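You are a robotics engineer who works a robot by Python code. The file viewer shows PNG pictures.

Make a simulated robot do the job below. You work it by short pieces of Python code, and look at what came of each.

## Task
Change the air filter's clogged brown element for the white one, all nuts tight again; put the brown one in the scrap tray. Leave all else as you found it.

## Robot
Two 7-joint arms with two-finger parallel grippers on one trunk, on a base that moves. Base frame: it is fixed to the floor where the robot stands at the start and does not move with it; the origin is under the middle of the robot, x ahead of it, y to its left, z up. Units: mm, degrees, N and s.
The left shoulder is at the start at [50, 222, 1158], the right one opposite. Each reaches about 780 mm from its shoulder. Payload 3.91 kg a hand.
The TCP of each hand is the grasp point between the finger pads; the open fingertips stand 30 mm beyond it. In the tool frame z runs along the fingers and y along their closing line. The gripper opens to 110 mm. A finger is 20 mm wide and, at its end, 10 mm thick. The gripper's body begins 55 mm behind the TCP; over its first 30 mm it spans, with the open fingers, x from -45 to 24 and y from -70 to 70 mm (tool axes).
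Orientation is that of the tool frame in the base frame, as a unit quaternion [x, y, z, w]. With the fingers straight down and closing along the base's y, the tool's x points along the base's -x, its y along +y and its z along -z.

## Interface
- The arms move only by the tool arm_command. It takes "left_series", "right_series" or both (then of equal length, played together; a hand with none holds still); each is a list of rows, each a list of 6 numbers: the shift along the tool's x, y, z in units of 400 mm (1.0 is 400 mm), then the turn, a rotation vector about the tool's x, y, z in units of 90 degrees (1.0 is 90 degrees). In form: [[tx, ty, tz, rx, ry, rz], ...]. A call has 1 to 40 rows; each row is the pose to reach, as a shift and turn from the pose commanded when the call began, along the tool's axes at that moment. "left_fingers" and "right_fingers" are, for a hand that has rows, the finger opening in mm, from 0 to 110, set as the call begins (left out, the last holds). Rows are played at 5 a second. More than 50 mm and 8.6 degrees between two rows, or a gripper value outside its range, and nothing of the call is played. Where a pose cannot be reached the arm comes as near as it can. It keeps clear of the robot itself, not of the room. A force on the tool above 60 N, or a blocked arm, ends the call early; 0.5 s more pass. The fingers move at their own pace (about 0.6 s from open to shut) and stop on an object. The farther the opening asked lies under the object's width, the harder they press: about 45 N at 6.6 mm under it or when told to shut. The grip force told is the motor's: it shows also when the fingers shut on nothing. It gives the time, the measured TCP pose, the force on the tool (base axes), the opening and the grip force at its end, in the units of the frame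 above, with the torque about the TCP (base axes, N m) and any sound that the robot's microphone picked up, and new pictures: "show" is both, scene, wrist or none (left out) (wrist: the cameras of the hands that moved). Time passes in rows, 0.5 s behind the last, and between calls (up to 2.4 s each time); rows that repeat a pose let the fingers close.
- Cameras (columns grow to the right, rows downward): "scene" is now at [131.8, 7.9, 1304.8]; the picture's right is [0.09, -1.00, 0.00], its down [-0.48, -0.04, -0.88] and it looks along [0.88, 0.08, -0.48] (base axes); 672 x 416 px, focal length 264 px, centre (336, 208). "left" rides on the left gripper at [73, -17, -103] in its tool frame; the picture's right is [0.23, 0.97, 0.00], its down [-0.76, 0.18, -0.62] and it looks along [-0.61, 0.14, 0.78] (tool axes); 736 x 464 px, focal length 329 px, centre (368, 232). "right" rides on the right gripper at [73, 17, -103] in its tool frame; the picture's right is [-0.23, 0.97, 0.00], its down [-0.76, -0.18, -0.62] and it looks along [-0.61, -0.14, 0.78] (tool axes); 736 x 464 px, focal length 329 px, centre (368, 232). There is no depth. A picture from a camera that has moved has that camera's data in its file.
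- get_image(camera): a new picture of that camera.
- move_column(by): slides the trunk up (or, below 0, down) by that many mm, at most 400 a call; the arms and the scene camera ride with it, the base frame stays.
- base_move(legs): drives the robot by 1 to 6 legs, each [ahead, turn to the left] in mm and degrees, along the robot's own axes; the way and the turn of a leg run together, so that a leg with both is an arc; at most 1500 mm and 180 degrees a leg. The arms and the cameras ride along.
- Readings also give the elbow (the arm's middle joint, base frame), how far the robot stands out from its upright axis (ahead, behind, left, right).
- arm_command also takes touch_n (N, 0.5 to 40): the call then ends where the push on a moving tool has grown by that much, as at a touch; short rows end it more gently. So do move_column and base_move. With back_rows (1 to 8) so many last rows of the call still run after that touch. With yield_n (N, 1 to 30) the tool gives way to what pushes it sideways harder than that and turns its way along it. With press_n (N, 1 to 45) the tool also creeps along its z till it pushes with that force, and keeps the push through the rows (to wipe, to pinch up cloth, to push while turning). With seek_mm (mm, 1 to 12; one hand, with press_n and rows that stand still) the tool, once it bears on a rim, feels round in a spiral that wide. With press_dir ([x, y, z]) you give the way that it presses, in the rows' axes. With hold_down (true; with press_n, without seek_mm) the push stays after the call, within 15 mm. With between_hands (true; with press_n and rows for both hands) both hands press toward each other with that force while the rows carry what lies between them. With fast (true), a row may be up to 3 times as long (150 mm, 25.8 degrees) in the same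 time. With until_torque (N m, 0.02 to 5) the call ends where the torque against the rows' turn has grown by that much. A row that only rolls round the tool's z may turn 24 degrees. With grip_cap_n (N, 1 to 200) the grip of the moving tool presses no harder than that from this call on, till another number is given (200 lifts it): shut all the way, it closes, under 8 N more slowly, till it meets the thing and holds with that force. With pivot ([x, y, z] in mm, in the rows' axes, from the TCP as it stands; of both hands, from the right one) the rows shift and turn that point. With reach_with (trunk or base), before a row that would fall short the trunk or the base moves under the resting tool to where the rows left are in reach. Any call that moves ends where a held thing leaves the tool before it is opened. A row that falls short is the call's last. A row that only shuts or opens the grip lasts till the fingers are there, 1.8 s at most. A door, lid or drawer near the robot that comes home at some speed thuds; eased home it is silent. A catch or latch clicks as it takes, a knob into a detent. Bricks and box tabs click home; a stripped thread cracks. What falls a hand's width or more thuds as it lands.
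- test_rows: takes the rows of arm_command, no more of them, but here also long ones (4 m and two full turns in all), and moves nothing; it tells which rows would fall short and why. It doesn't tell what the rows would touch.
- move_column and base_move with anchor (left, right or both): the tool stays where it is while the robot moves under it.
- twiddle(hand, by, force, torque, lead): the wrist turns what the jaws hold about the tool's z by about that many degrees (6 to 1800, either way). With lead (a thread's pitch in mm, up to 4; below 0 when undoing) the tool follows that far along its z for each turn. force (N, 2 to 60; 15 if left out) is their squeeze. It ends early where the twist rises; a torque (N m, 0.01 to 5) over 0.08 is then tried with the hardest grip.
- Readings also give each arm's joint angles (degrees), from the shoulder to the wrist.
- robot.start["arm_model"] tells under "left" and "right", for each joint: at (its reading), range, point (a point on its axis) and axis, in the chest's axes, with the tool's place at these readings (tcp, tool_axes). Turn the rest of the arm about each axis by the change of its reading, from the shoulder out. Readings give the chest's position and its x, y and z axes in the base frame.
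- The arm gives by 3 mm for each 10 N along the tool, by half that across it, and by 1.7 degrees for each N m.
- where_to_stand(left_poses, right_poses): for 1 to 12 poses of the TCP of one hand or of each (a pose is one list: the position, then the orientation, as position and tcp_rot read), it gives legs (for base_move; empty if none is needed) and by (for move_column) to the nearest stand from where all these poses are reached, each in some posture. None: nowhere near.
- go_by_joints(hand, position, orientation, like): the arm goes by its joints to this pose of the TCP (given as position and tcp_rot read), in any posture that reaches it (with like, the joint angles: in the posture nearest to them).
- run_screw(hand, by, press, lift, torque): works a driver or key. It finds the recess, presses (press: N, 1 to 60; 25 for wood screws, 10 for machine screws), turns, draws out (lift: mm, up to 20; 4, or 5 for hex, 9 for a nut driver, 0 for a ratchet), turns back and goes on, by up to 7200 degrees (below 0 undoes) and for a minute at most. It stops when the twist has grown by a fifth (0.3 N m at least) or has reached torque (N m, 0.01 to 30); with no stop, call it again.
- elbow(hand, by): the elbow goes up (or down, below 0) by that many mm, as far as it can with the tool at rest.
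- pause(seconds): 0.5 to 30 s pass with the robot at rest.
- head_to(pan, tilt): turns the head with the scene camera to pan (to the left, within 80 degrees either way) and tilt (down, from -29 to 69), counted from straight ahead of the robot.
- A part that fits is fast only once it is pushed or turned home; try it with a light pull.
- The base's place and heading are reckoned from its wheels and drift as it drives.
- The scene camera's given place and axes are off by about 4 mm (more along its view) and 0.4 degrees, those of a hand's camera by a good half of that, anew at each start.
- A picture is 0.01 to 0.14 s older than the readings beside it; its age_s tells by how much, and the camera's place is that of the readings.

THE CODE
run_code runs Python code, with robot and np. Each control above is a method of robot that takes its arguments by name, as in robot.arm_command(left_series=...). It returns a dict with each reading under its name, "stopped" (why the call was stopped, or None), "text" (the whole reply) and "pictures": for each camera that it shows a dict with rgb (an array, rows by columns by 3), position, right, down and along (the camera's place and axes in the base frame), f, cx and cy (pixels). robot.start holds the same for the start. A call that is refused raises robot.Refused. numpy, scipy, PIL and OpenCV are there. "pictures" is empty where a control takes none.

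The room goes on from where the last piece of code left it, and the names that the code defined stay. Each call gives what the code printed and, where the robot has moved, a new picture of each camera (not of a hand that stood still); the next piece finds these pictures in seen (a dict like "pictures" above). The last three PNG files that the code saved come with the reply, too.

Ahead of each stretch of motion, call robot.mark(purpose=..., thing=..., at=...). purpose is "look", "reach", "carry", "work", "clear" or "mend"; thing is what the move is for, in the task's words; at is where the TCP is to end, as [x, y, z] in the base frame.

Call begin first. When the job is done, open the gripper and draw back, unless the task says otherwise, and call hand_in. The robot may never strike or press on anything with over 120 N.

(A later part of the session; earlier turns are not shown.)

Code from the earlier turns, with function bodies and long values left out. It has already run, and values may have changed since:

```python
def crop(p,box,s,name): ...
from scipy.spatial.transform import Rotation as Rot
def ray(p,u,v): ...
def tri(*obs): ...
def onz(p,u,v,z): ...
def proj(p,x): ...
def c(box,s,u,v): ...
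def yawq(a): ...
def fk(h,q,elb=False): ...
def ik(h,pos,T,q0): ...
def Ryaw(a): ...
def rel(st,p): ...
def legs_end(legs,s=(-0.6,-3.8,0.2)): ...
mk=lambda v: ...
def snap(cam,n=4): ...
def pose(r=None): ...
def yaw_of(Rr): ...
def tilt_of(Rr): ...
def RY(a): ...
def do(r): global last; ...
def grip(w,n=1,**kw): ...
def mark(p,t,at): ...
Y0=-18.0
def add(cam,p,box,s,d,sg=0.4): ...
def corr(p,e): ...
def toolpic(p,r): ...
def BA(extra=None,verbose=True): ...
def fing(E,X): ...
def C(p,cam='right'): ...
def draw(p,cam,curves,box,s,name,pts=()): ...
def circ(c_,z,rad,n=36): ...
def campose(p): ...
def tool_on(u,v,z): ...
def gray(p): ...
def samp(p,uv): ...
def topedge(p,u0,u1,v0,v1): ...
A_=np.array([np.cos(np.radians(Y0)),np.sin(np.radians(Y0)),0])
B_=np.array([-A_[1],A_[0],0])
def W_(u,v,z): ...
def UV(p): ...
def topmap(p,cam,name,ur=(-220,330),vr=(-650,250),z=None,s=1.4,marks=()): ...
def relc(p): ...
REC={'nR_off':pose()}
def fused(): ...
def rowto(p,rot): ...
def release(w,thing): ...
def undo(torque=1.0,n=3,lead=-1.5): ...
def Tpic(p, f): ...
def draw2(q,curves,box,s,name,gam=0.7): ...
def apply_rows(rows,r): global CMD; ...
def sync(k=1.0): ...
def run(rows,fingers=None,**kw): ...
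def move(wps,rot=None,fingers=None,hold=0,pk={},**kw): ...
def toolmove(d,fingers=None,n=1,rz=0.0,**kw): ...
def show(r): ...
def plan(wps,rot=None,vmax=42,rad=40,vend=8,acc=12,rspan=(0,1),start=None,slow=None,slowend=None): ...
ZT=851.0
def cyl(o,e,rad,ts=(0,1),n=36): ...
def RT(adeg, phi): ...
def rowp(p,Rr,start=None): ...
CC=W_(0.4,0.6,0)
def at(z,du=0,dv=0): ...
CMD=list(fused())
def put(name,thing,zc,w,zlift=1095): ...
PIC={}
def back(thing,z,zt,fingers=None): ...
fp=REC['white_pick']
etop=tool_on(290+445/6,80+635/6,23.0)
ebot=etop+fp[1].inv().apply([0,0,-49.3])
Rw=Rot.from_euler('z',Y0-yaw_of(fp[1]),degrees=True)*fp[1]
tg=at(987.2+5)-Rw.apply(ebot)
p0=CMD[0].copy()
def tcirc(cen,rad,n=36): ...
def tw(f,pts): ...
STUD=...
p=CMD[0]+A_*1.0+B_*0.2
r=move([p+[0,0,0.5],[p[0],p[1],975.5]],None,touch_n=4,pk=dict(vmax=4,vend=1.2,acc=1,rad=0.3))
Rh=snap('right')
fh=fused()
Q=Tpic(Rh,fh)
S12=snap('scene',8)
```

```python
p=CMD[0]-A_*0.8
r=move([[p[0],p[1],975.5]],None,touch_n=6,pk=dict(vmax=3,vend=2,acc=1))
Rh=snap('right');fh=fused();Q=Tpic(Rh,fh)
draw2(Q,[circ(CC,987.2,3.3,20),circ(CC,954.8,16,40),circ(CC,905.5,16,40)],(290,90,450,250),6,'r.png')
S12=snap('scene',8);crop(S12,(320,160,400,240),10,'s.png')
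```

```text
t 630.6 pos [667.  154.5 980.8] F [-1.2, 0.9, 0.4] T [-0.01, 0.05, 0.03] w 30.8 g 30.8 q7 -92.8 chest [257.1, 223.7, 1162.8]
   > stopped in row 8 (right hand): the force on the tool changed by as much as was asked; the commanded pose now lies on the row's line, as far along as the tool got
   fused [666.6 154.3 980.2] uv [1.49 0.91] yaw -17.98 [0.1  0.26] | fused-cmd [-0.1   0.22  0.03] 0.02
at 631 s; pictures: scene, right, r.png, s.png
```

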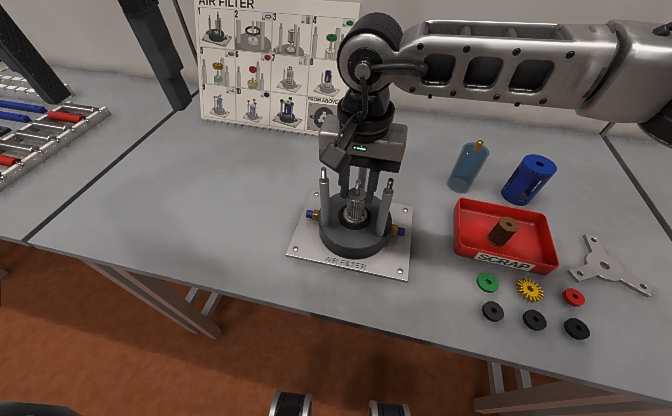

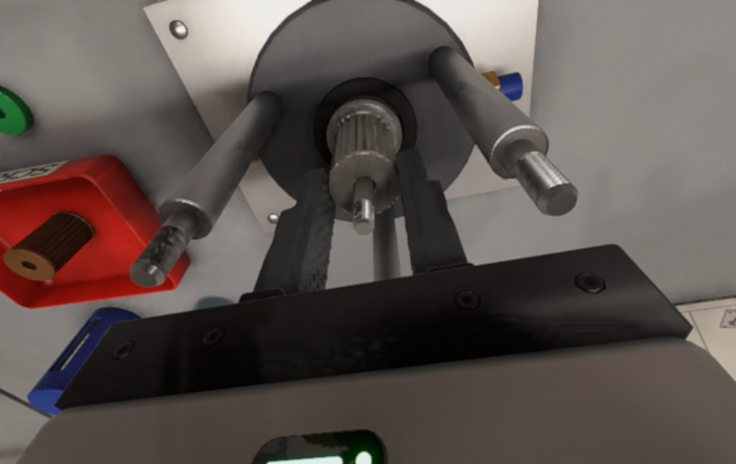

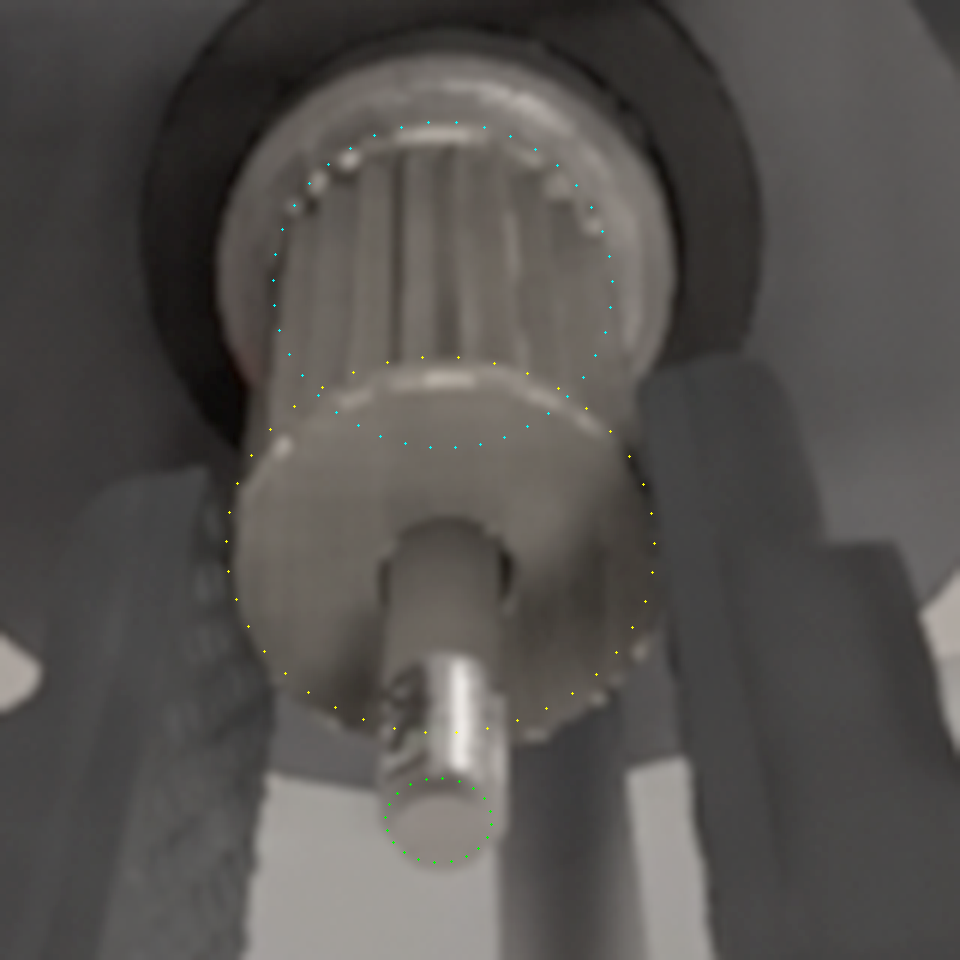

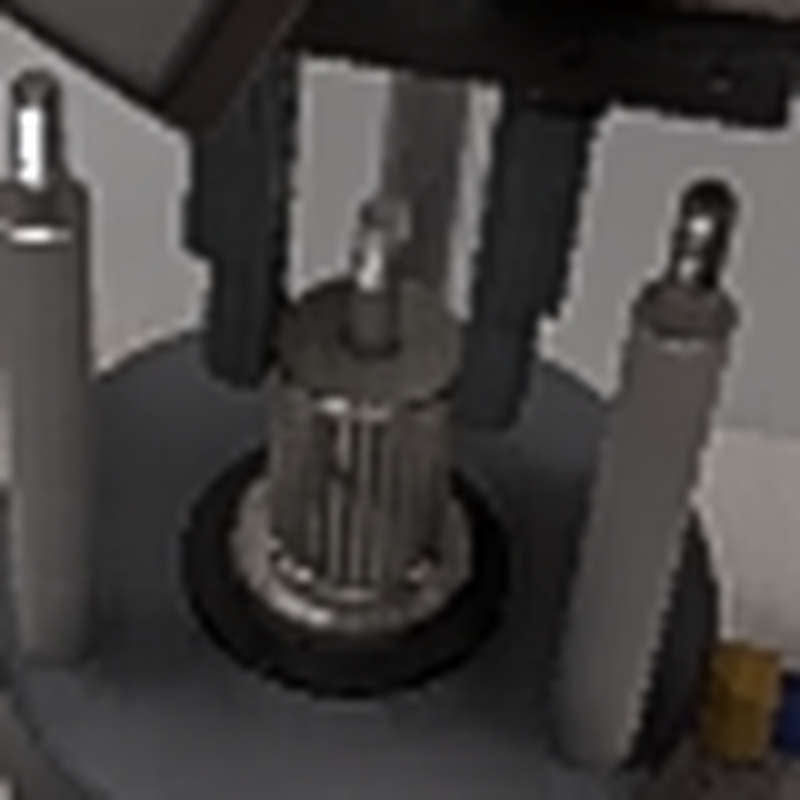

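```python
r=do(robot.arm_command(right_series=[[0.]*6]*4,press_n=10));print(fused()[0])
Rh=snap('right');fh=fused();Q=Tpic(Rh,fh)
draw2(Q,[circ(CC,987.2,3.3,20),circ(CC,954.8,16,40),circ(CC,905.5,16,40)],(290,90,450,250),6,'r.png')
Qb=Tpic(PIC['brown_on'],REC['brown_on'])
draw2(Qb,[circ(CC,987.2,3.3,20),circ(CC,954.8,16,40),circ(CC,905.5,16,40)],(290,90,450,250),6,'b.png')
```

```text
t 631.5 pos [666.9 154.5 980.6] F [-4.9, -0.2, 10.9] T [-0.03, 0.04, 0.0] w 30.9 g 30.7 q7 -92.8 chest [256.8, 223.4, 1161.8]
   > right_mean force: [-4.07, -0.57, 8.66]
[666.12 154.21 979.97]
at 632 s; pictures: scene, r.png, b.png
```

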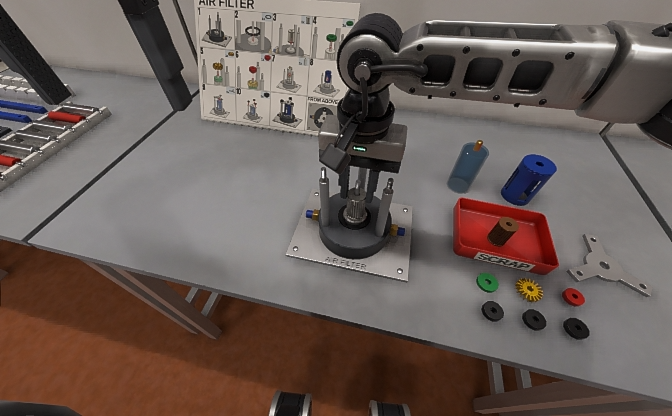

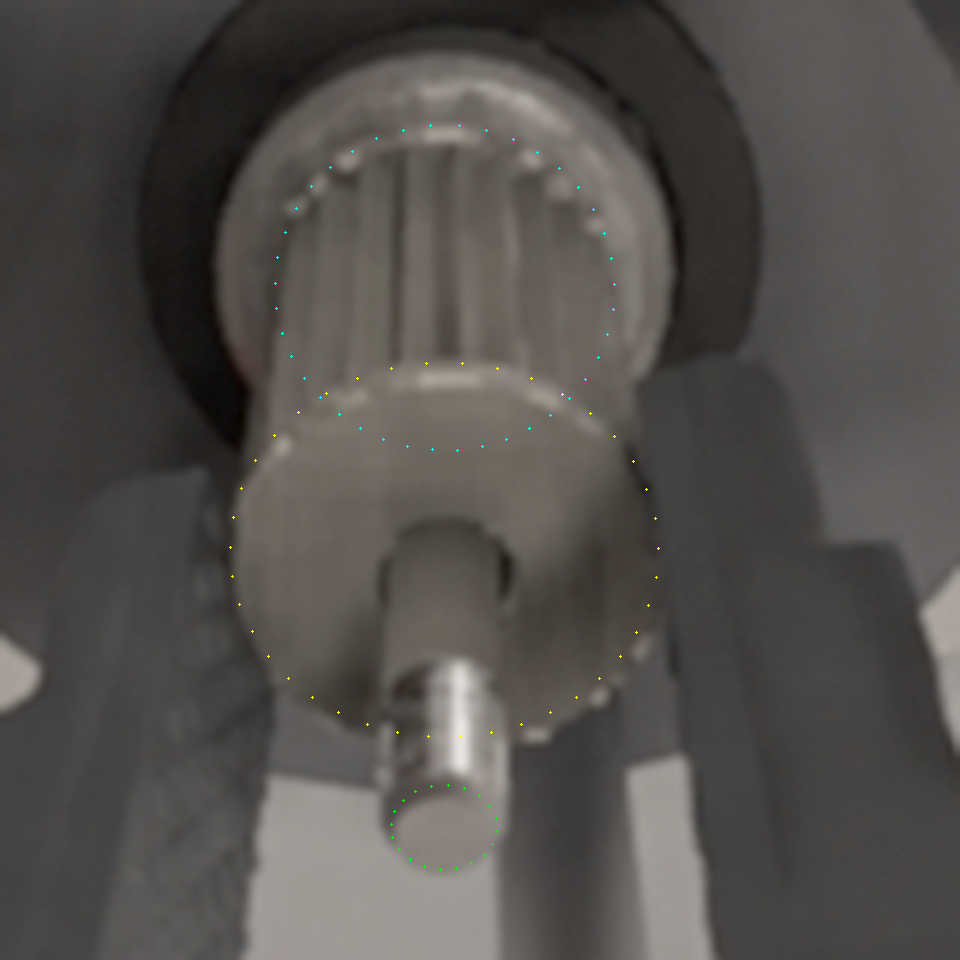

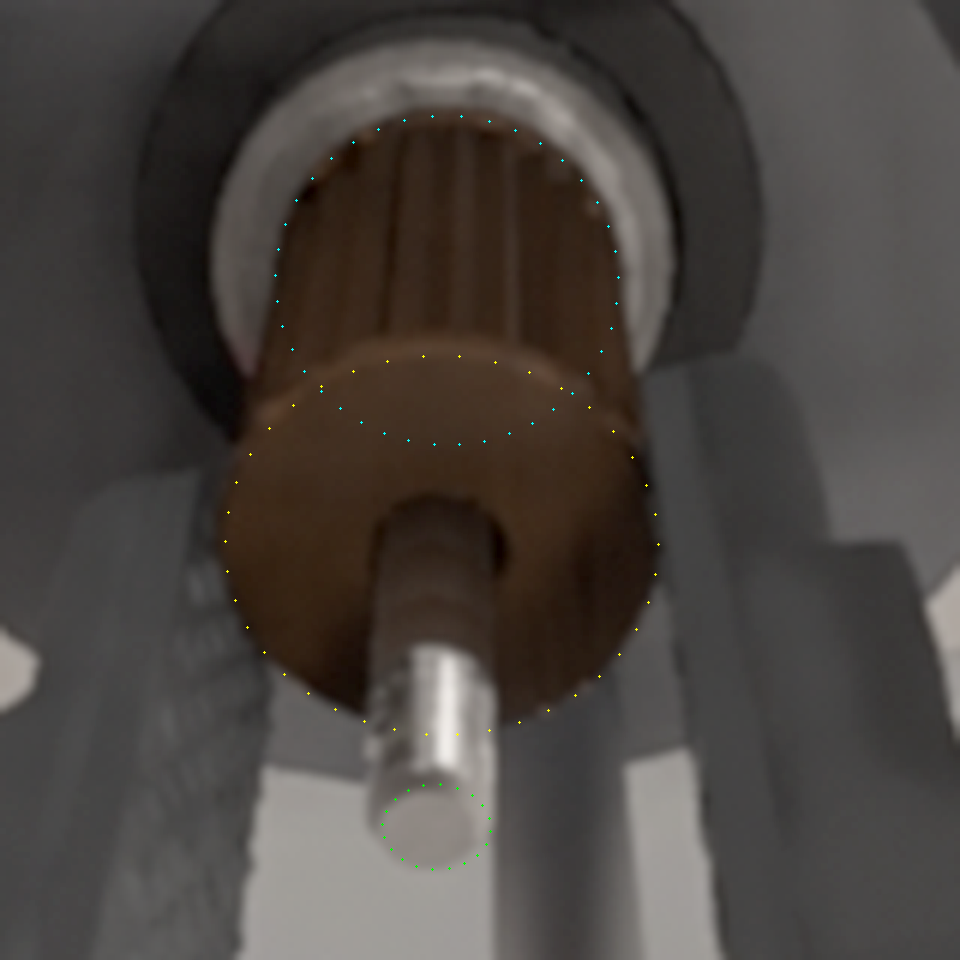

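```python
release(44,'white element')
CMD=list(fused());print(CMD[0],tilt_of(CMD[1]))
Rh=snap('right');Q=Tpic(Rh,fused());draw2(Q,[circ(CC,987.2,3.3,20),circ(CC,954.8,16,40),circ(CC,905.5,16,40)],(290,90,450,250),6,'b.png')
def fetch(name,thing,dz,fingers=None,ztop=1095):
    p0=CMD[0].copy();g=REC[name+'_put'][0];mark('reach',thing,g)
    return move([[p0[0],p0[1],ztop+5],W_(UV(g)[0]*0.5,-150,ztop-5),[g[0],g[1],1000],g+[0,0,dz]],Y0,fingers=fingers,pk=dict(rad=[28,80,70],slowend=(10,8)))
fetch('green','green disc',16)
Rh=snap('right');fh=fused();Q=Tpic(Rh,fh)
fg=REC['green_put'];Qg=Tpic(PIC['green_rel'],REC['green_rel'])
crop(PIC['green_rel'],(290,110,450,250),6,'g.png');crop(Rh,(290,100,450,240),6,'r.png')
```

```text
t 632.9 pos [667.  154.3 980.7] F [1.0, -1.2, 0.2] T [0.01, 0.03, 0.04] w 43.8 g 0.0 q7 -92.7 chest [256.6, 224.6, 1163.2]
   > right_mean force: [-0.32, -0.3, -0.22]
[666.22 153.97 980.14] [0.18 0.27]
t 636.6 pos [538.9 -57.4 892.8] F [0.1, -0.4, -1.1] T [0.0, -0.02, 0.01] w 43.8 g 0.1 q7 -105.2 chest [255.7, 224.8, 1159.4]
   fused [538.44 -57.96 892.96] uv [ -54.8  -240.57] yaw -18.00 [-0.12 -0.09] | fused-cmd [-0.07  1.32 -5.97] -0.00
at 637 s; pictures: scene, right, b.png, g.png, r.png
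```

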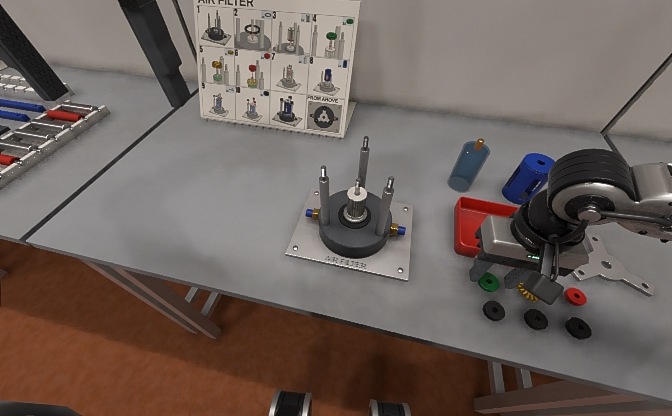

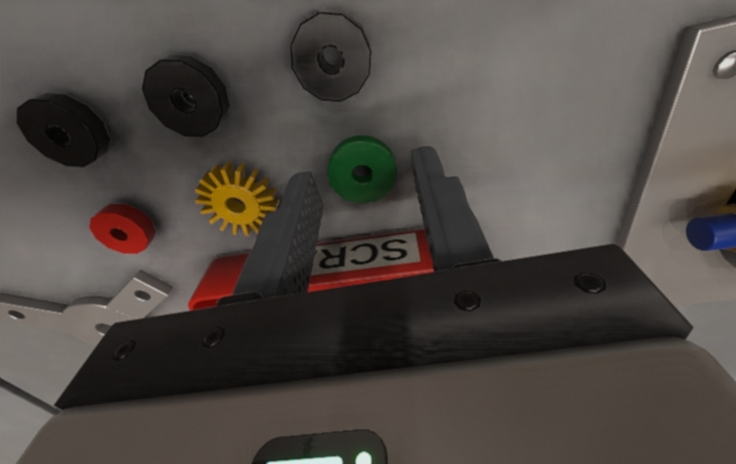

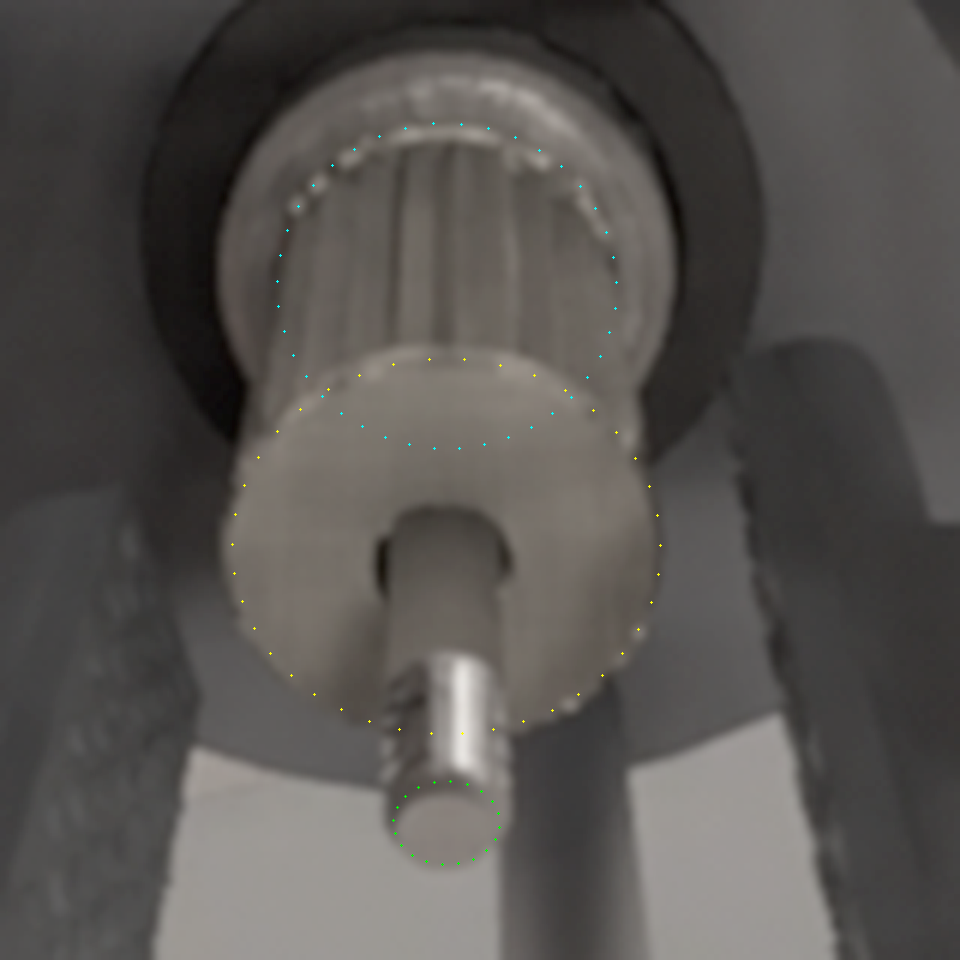

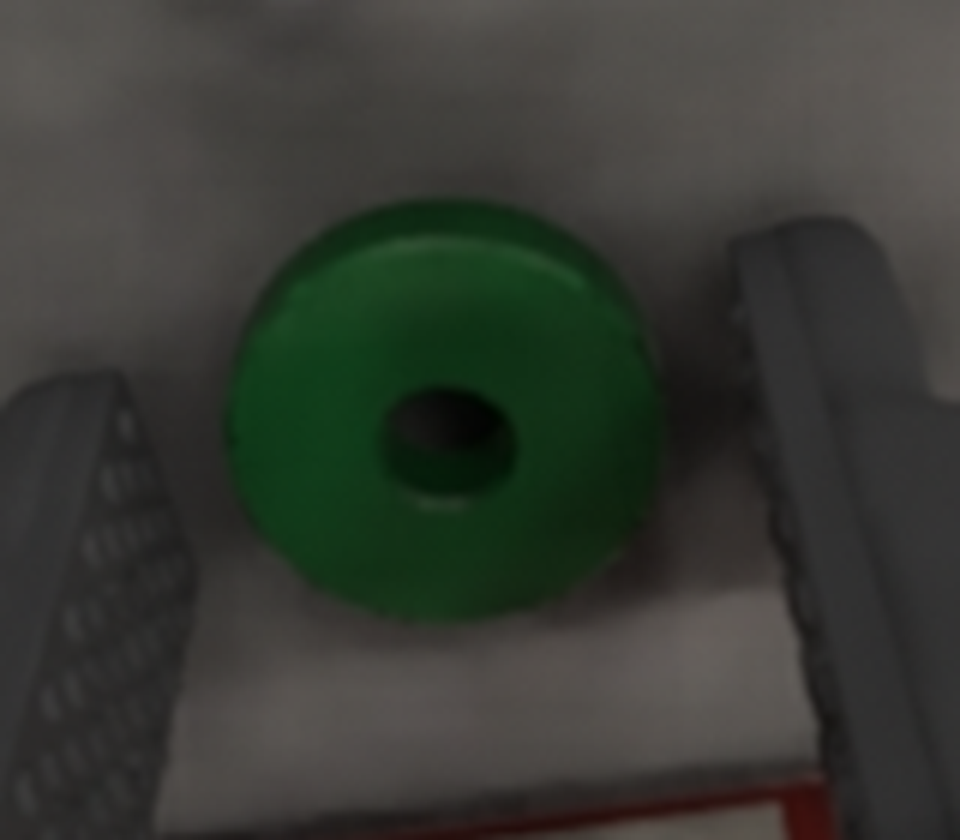

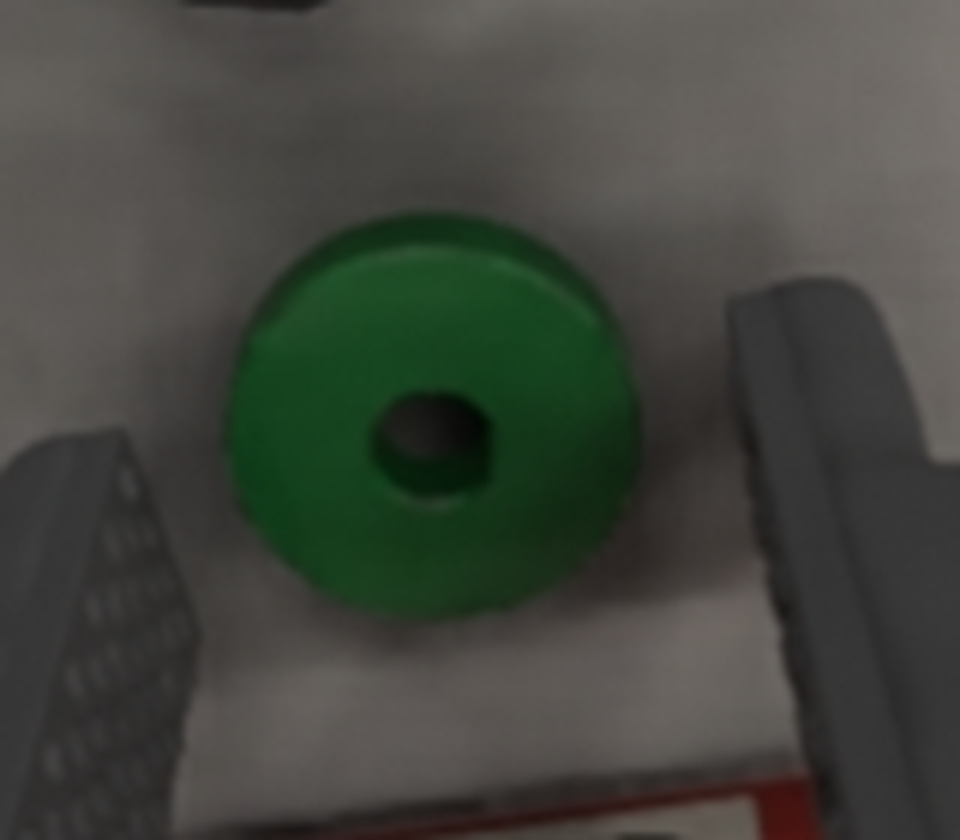

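```python
gp=onz(Q,290+432/6,100+447/6,858.3);gq=onz(Qg,290+447/6,110+446/6,858.3);print(gp,gq,REC['green_put'][0])
CMD[0]=CMD[0]+[0,0.5,-5.0]
r=move([[gp[0]+0.5,gp[1],883.3]],Y0,fingers=40,touch_n=3,pk=dict(vmax=4,vend=2,acc=1))
```

```text
[537.49 -59.17 858.3 ] [537.88 -59.14 858.3 ] [538.51 -59.28 882.93]
t 637.9 pos [538.5 -59.  882.8] F [-0.5, 1.1, 0.6] T [0.0, -0.01, -0.02] w 39.7 g 0.2 q7 -105.4 chest [255.8, 224.8, 1159.4]
   fused [537.54 -59.12 883.24] uv [ -55.3  -241.95] yaw -18.02 [-0.15 -0.09] | fused-cmd [-0.45  0.05 -0.06] -0.02
at 638 s; pictures: scene, right
```

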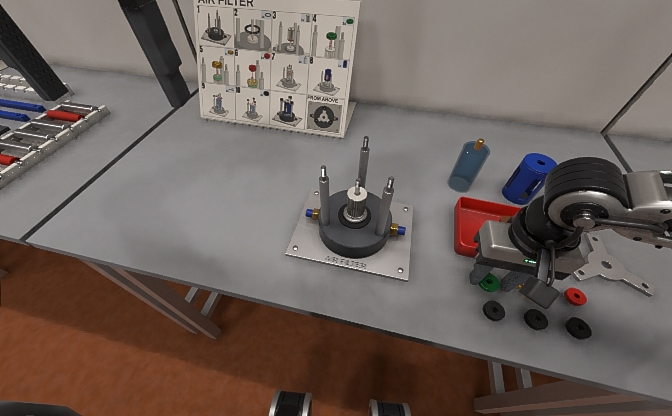

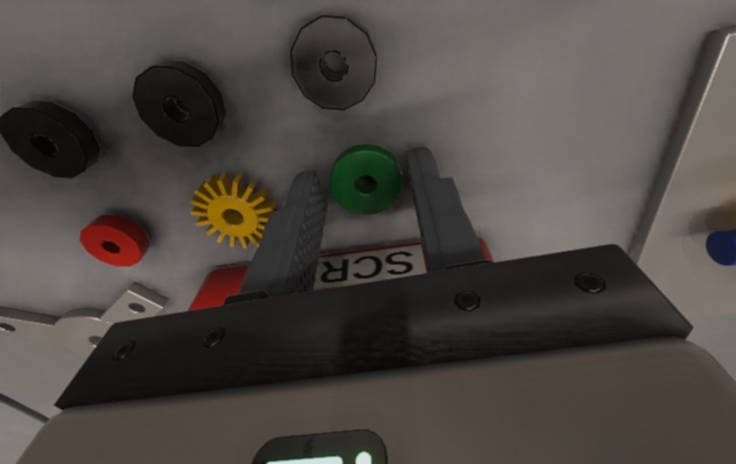

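```python
def carry_to(tg,thing,end,ztop=1100,rot=None):
    p0=CMD[0].copy();mark('carry',thing,end)
    r=move([[p0[0],p0[1],ztop],[tg[0],tg[1],ztop],tg],rot,pk=dict(rad=[130,28],slowend=(15,6),slow=(5,8)))
    assert not r['stopped']
    return r
def hoverview(top,rad,h,box=(225,45,485,275),s=5,extra=()):
    global Rh,fh,Q
    Rh=snap('right');fh=fused();Q=Tpic(Rh,fh)
    draw2(Q,[tw(fh,tcirc(top,rad)),tw(fh,tcirc(top,4.8,16)),circ(CC,987.2,4,16)]+[circ(v,1028.7,3.3,14) for v in STUD.values()]+list(extra),box,s,'r.png',gam=0.8)
grip(20)
fp=fused();PIC['green_pick']=snap('right');print(fp[0])
gtop=np.array([0.0,0,fp[0][2]-858.3]);gtop[0]=fp[1].inv().apply(gp-fp[0])[0];print(gtop)
dbot=fp[0][2]-ZT
tg=at(987.2+4+dbot)-CMD[1].apply([gtop[0],0,0])
carry_to(tg,'green disc',at(988))
hoverview(gtop,16.2,7)
```

```text
t 638.8 pos [538.6 -58.9 882.7] F [-0.5, 0.1, 0.0] T [-0.01, 0.0, -0.02] w 31.1 g 31.2 q7 -105.4 chest [255.8, 224.8, 1159.4]
   > right_mean force: [-0.01, -0.07, -0.09]
[537.6  -59.06 883.14]
[ 0.02  0.   24.84]
t 642.9 pos [ 667.7  153.9 1022.5] F [0.4, 1.0, -0.4] T [0.01, 0.02, -0.02] w 31.1 g 31.2 q7 -93.1 chest [256.9, 223.2, 1162.1]
   fused [ 666.15  153.78 1022.47] uv [1.22 0.27] yaw -17.96 [-0.11 -0.03] | fused-cmd [ 0.66 -0.56 -0.87] 0.04
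at 643 s; pictures: scene, right, r.png
```

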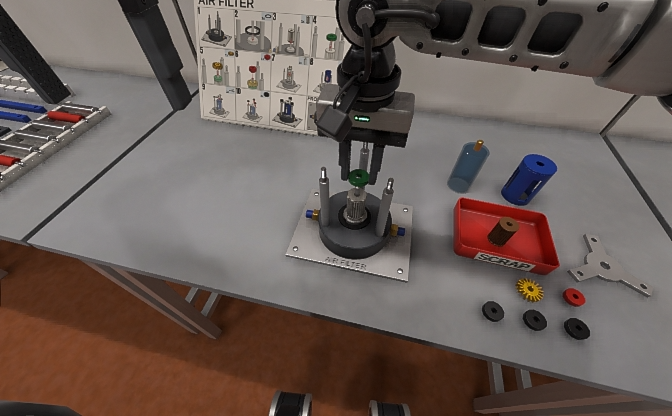

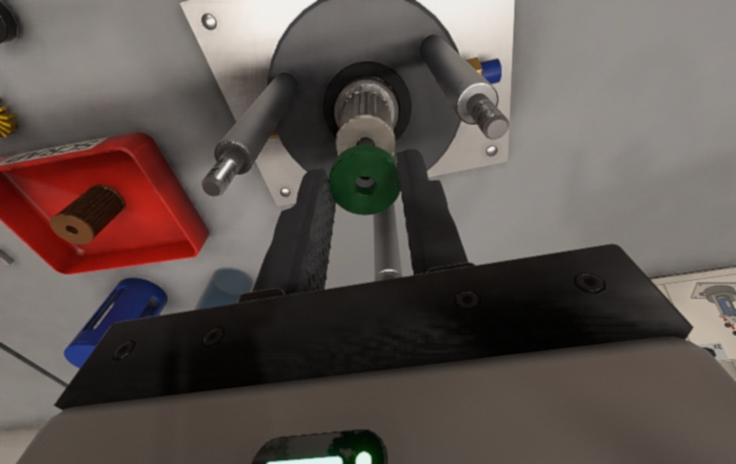

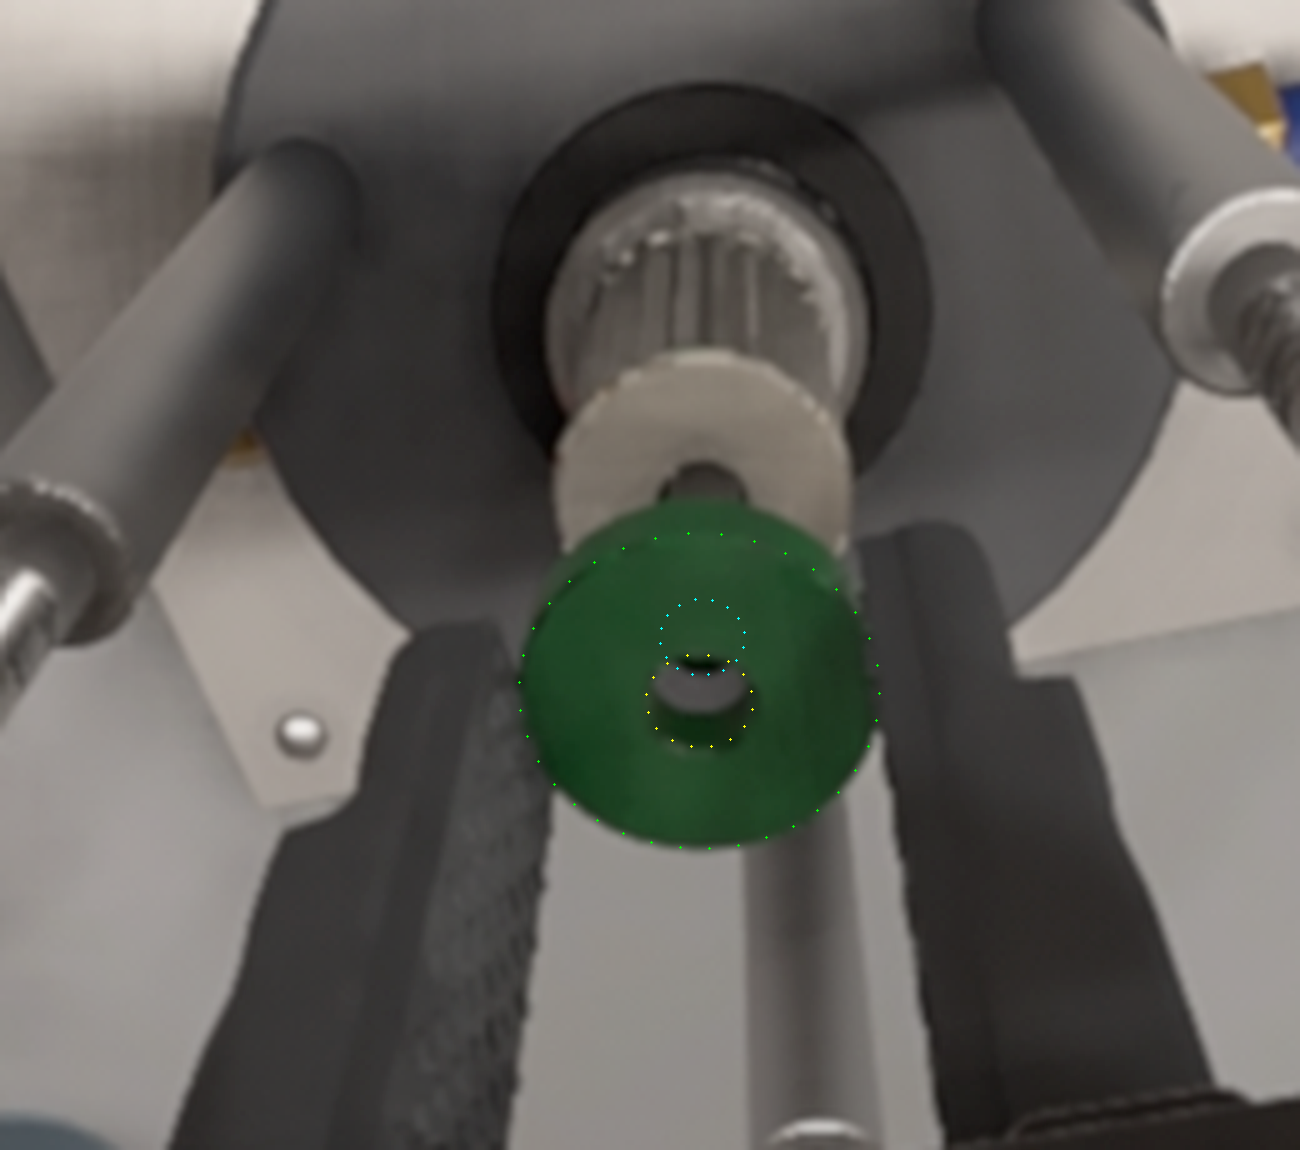

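```python
mark('work','green disc',at(988))
r=move([[CMD[0][0]-0.1,CMD[0][1]+0.2,984.5]],None,touch_n=5,pk=dict(vmax=3,vend=2,acc=1))
Rh=snap('right');fh=fused();Q=Tpic(Rh,fh)
cs=[circ(CC,987.2,3.3,20),circ(CC,963.5,16.2,40)]
draw2(Q,cs,(290,100,450,250),6,'r.png')
draw2(Tpic(PIC['green_on'],REC['green_on']),cs,(290,100,450,250),6,'b.png');print(REC['green_on'][0])
```

```text
t 645.0 pos [ 666.3  154.8 1006.2] F [0.1, -0.7, 0.3] T [0.01, 0.03, -0.04] w 31.1 g 31.2 q7 -92.9 chest [256.8, 223.2, 1162.0]
   > stopped in row 8 (right hand): the force on the tool changed by as much as was asked; the commanded pose now lies on the row's line, as far along as the tool got
   fused [ 666.06  154.85 1006.78] uv [0.81 1.26] yaw -18.00 [-0.11 -0.05] | fused-cmd [0.61 0.42 0.01] -0.00
[665.92 152.83 987.87]
at 645 s; pictures: scene, right, r.png, b.png
```

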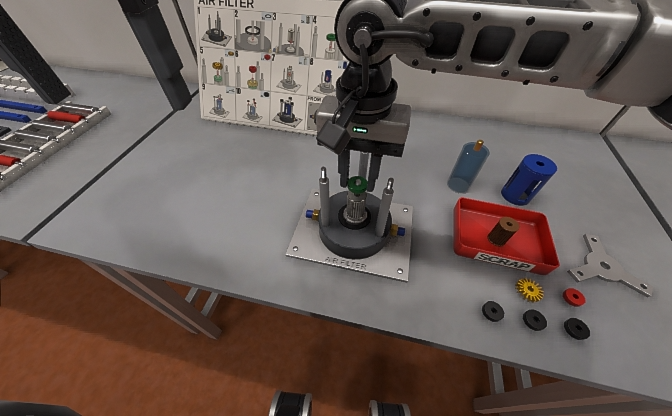

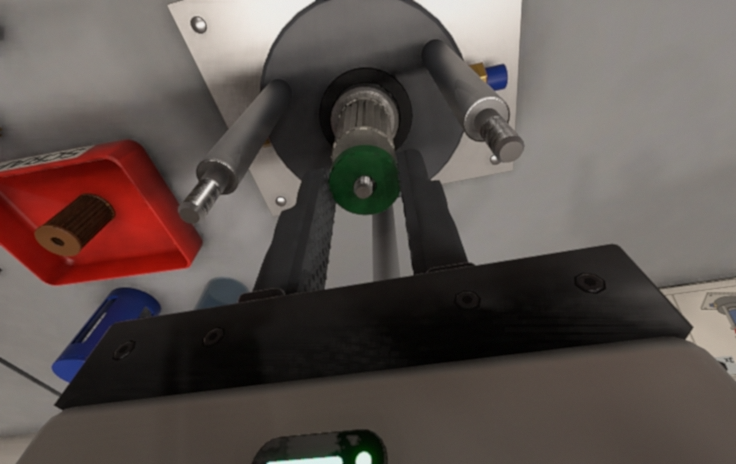

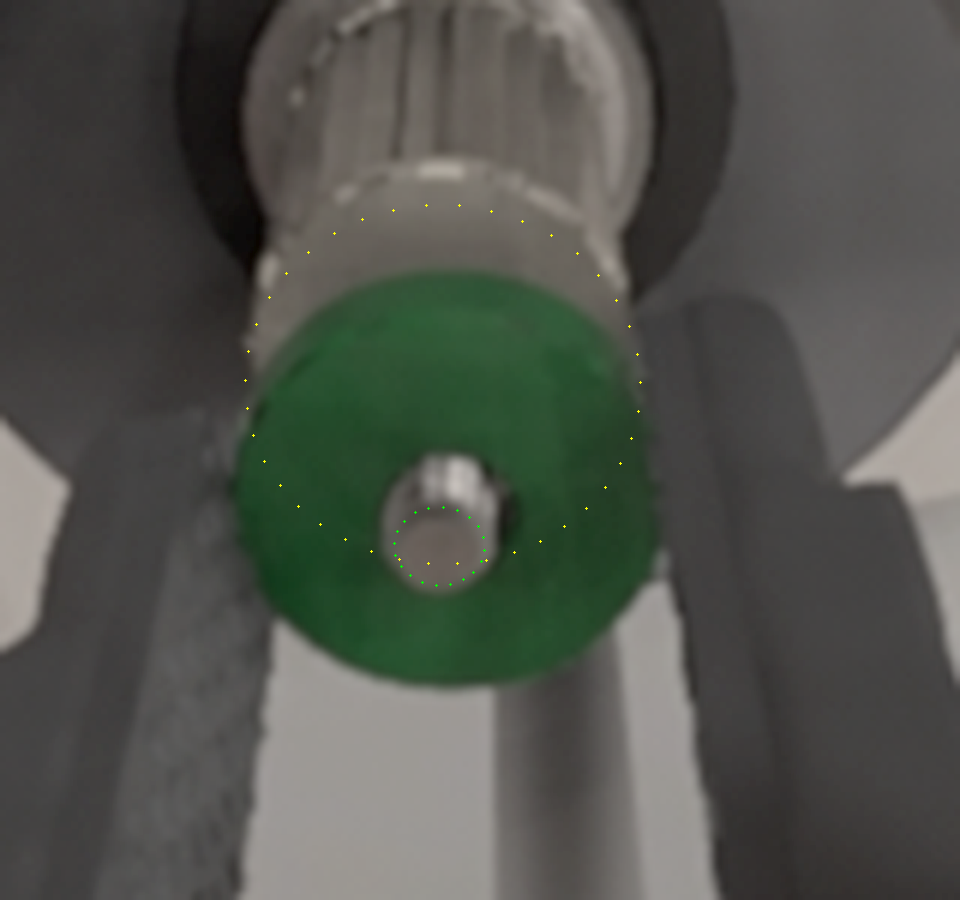

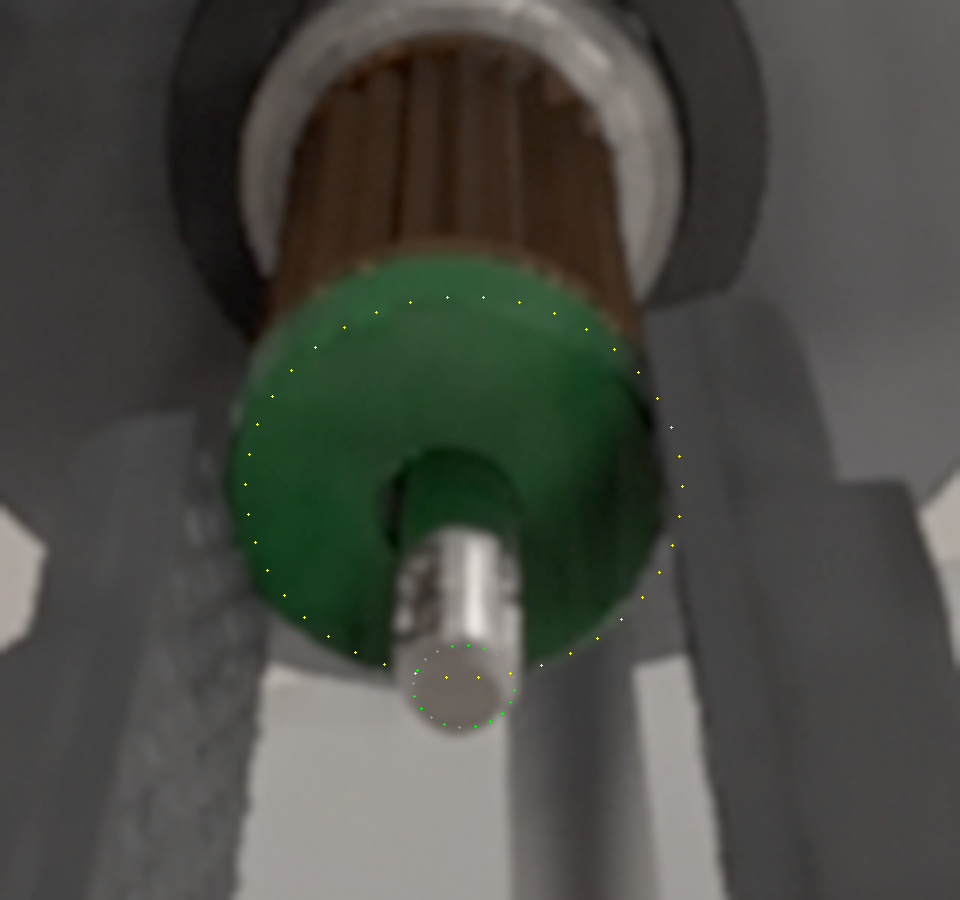

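```python
p=CMD[0]-B_*0.9-A_*0.3
r=move([p+[0,0,0.4],[p[0],p[1],984.5]],None,touch_n=5,pk=dict(vmax=3,vend=1.0,acc=1,rad=0.3))
Rh=snap('right');fh=fused();Q=Tpic(Rh,fh)
draw2(Q,cs,(290,100,450,250),6,'r.png')
```

```text
t 646.4 pos [ 665.1  154.6 1007.5] F [0.1, -0.1, 1.0] T [0.01, -0.02, 0.07] w 31.1 g 31.4 q7 -92.8 chest [256.9, 223.2, 1162.0]
   > stopped in row 4 (right hand): the force on the tool changed by as much as was asked; the commanded pose now lies on the row's line, as far along as the tool got
   fused [ 664.81  153.66 1006.86] uv [-0.01 -0.25] yaw -17.94 [-0.21 -0.16] | fused-cmd [-0.08 -0.02  0.01] 0.06
at 646 s; pictures: scene, r.png
```

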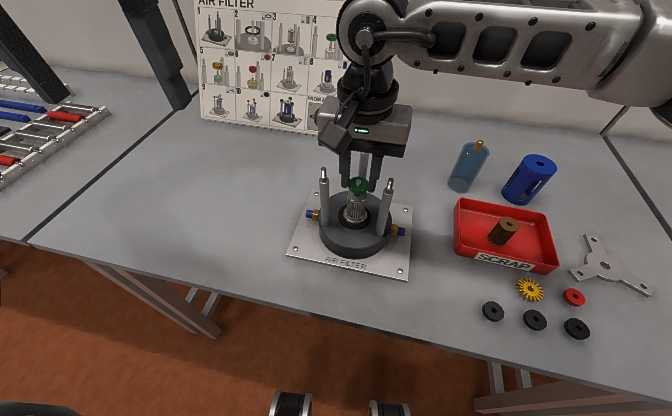

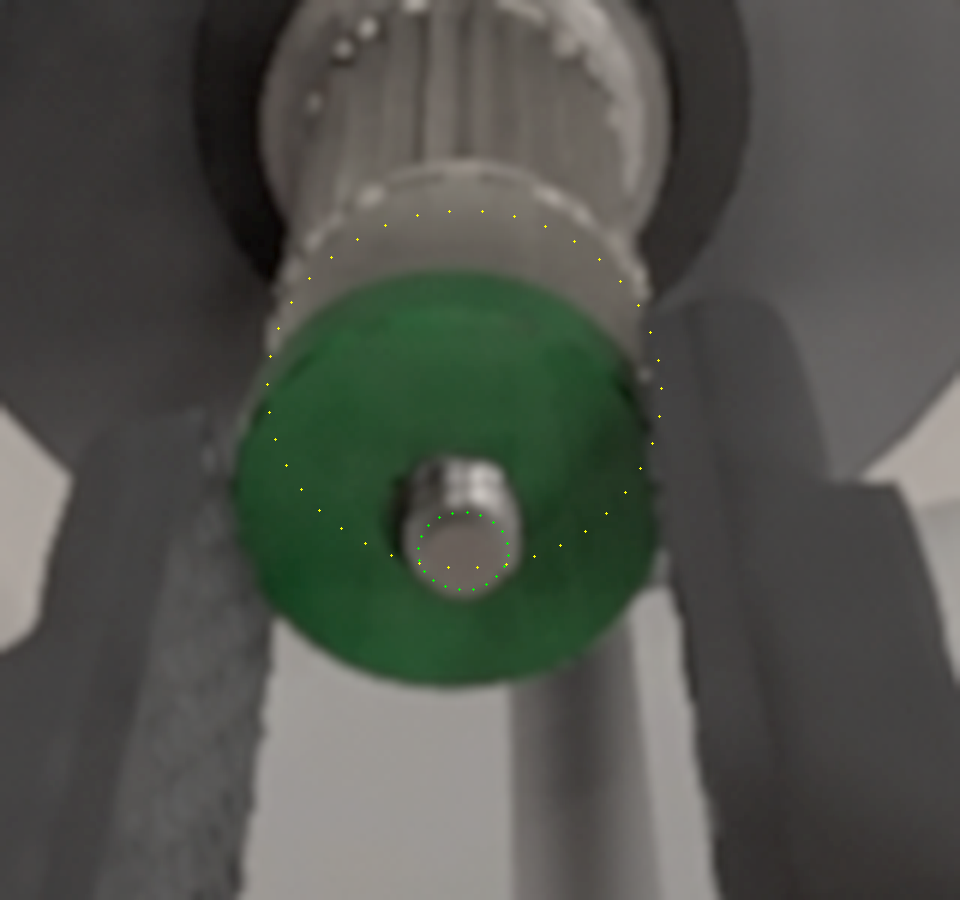

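```python
r=do(robot.arm_command(right_series=[[0.]*6]*3,press_n=8,seek_mm=2));print(fused()[0],UV(fused()[0]))
Rh=snap('right');fh=fused();Q=Tpic(Rh,fh)
draw2(Q,cs,(290,100,450,250),6,'r.png')
```

```text
t 650.5 pos [666.7 155.  989.3] F [-1.7, 0.4, 0.3] T [0.02, 0.05, -0.01] w 31.1 g 30.7 q7 -92.9 chest [256.7, 223.3, 1161.9]
   > right_mean force: [-0.35, -0.76, 5.2]
   > the right tool went since the first touch: [0.6, 1.2, -17.9]
   > stopped in row 3 (right hand): it sank and bears again, or is held from two sides; the commanded pose is now the measured one
[666.32 154.91 988.84] [1.04 1.4 ]
at 650 s; pictures: scene, right, r.png
```

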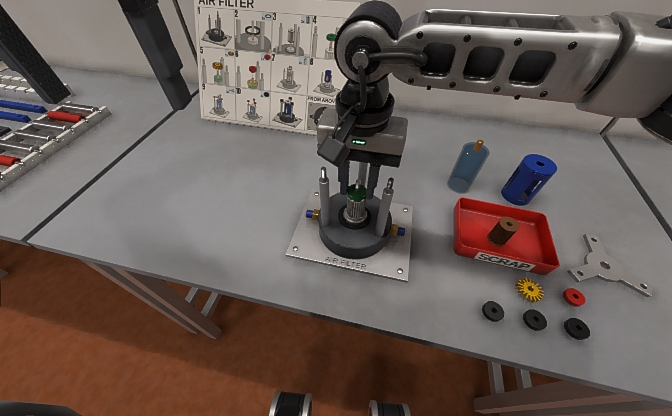

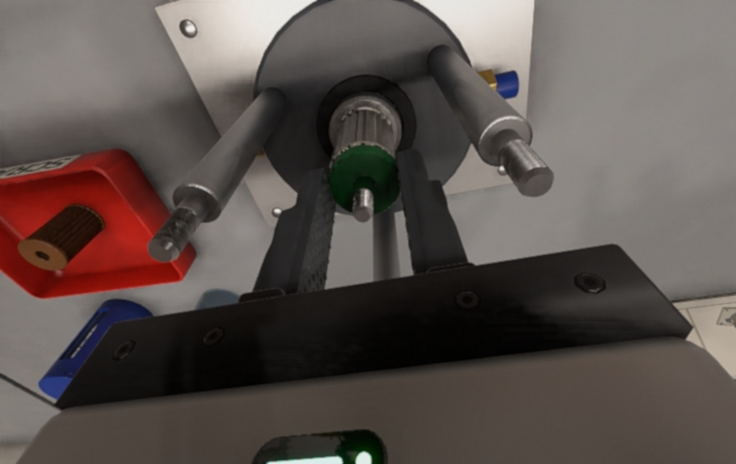

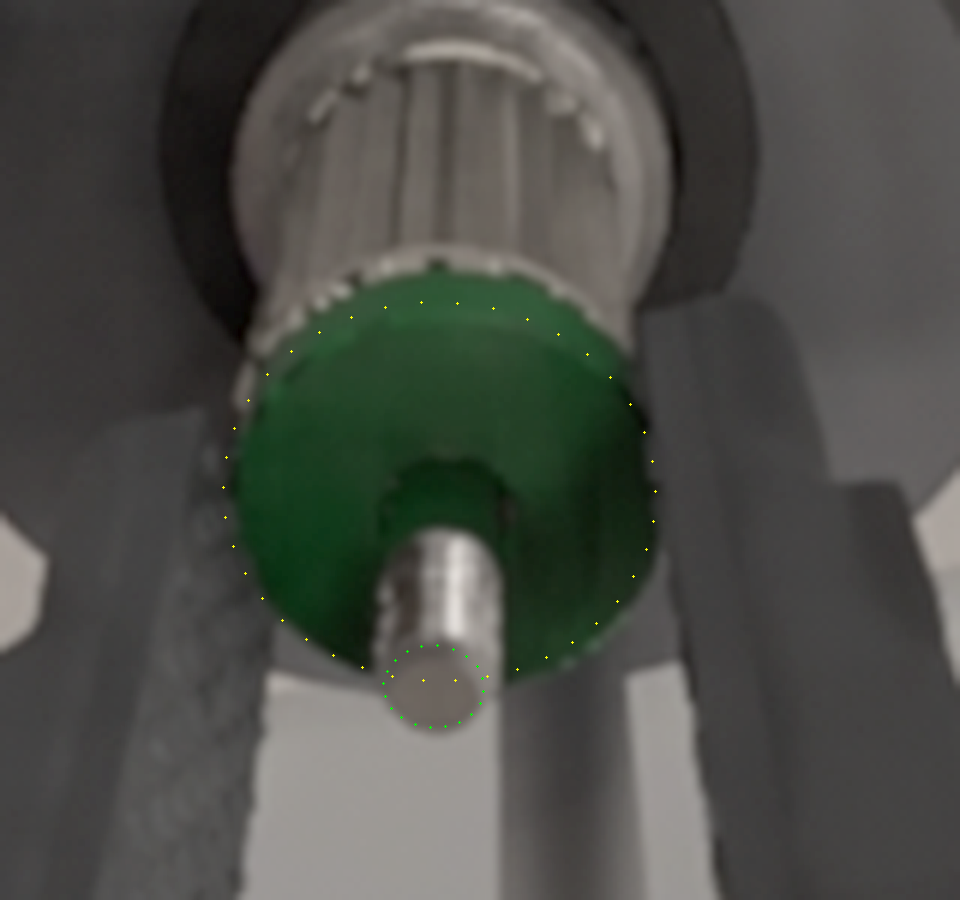

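```python
release(46,'green disc')
CMD=list(fused());print(CMD[0],tilt_of(CMD[1]))
Rh=snap('right');Q=Tpic(Rh,fused());draw2(Q,cs,(290,100,450,250),6,'b.png')
fetch('yellow','yellow vane wheel',14,fingers=50)
Rh=snap('right');fh=fused();Q=Tpic(Rh,fh)
crop(Rh,(290,100,450,240),6,'r.png')
```

```text
t 651.0 pos [666.9 155.  989.3] F [0.3, 0.8, 0.3] T [-0.02, -0.01, -0.02] w 46.1 g 0.1 q7 -92.9 chest [256.9, 223.2, 1162.1]
   > right_mean force: [-0.5, 0.14, -0.25]
[666.51 154.91 988.89] [-0.3  -0.25]
t 654.9 pos [ 521.3 -121.9  896.1] F [-0.1, 0.5, 0.0] T [0.01, 0.0, 0.01] w 50.0 g 0.0 q7 -119.2 chest [255.9, 224.9, 1162.8]
   fused [ 520.77 -121.95  895.75] uv [ -51.83 -306.89] yaw -17.93 [0.11 0.  ] | fused-cmd [ 0.44 -0.25 -0.21] 0.07
at 655 s; pictures: scene, right, b.png, r.png
```

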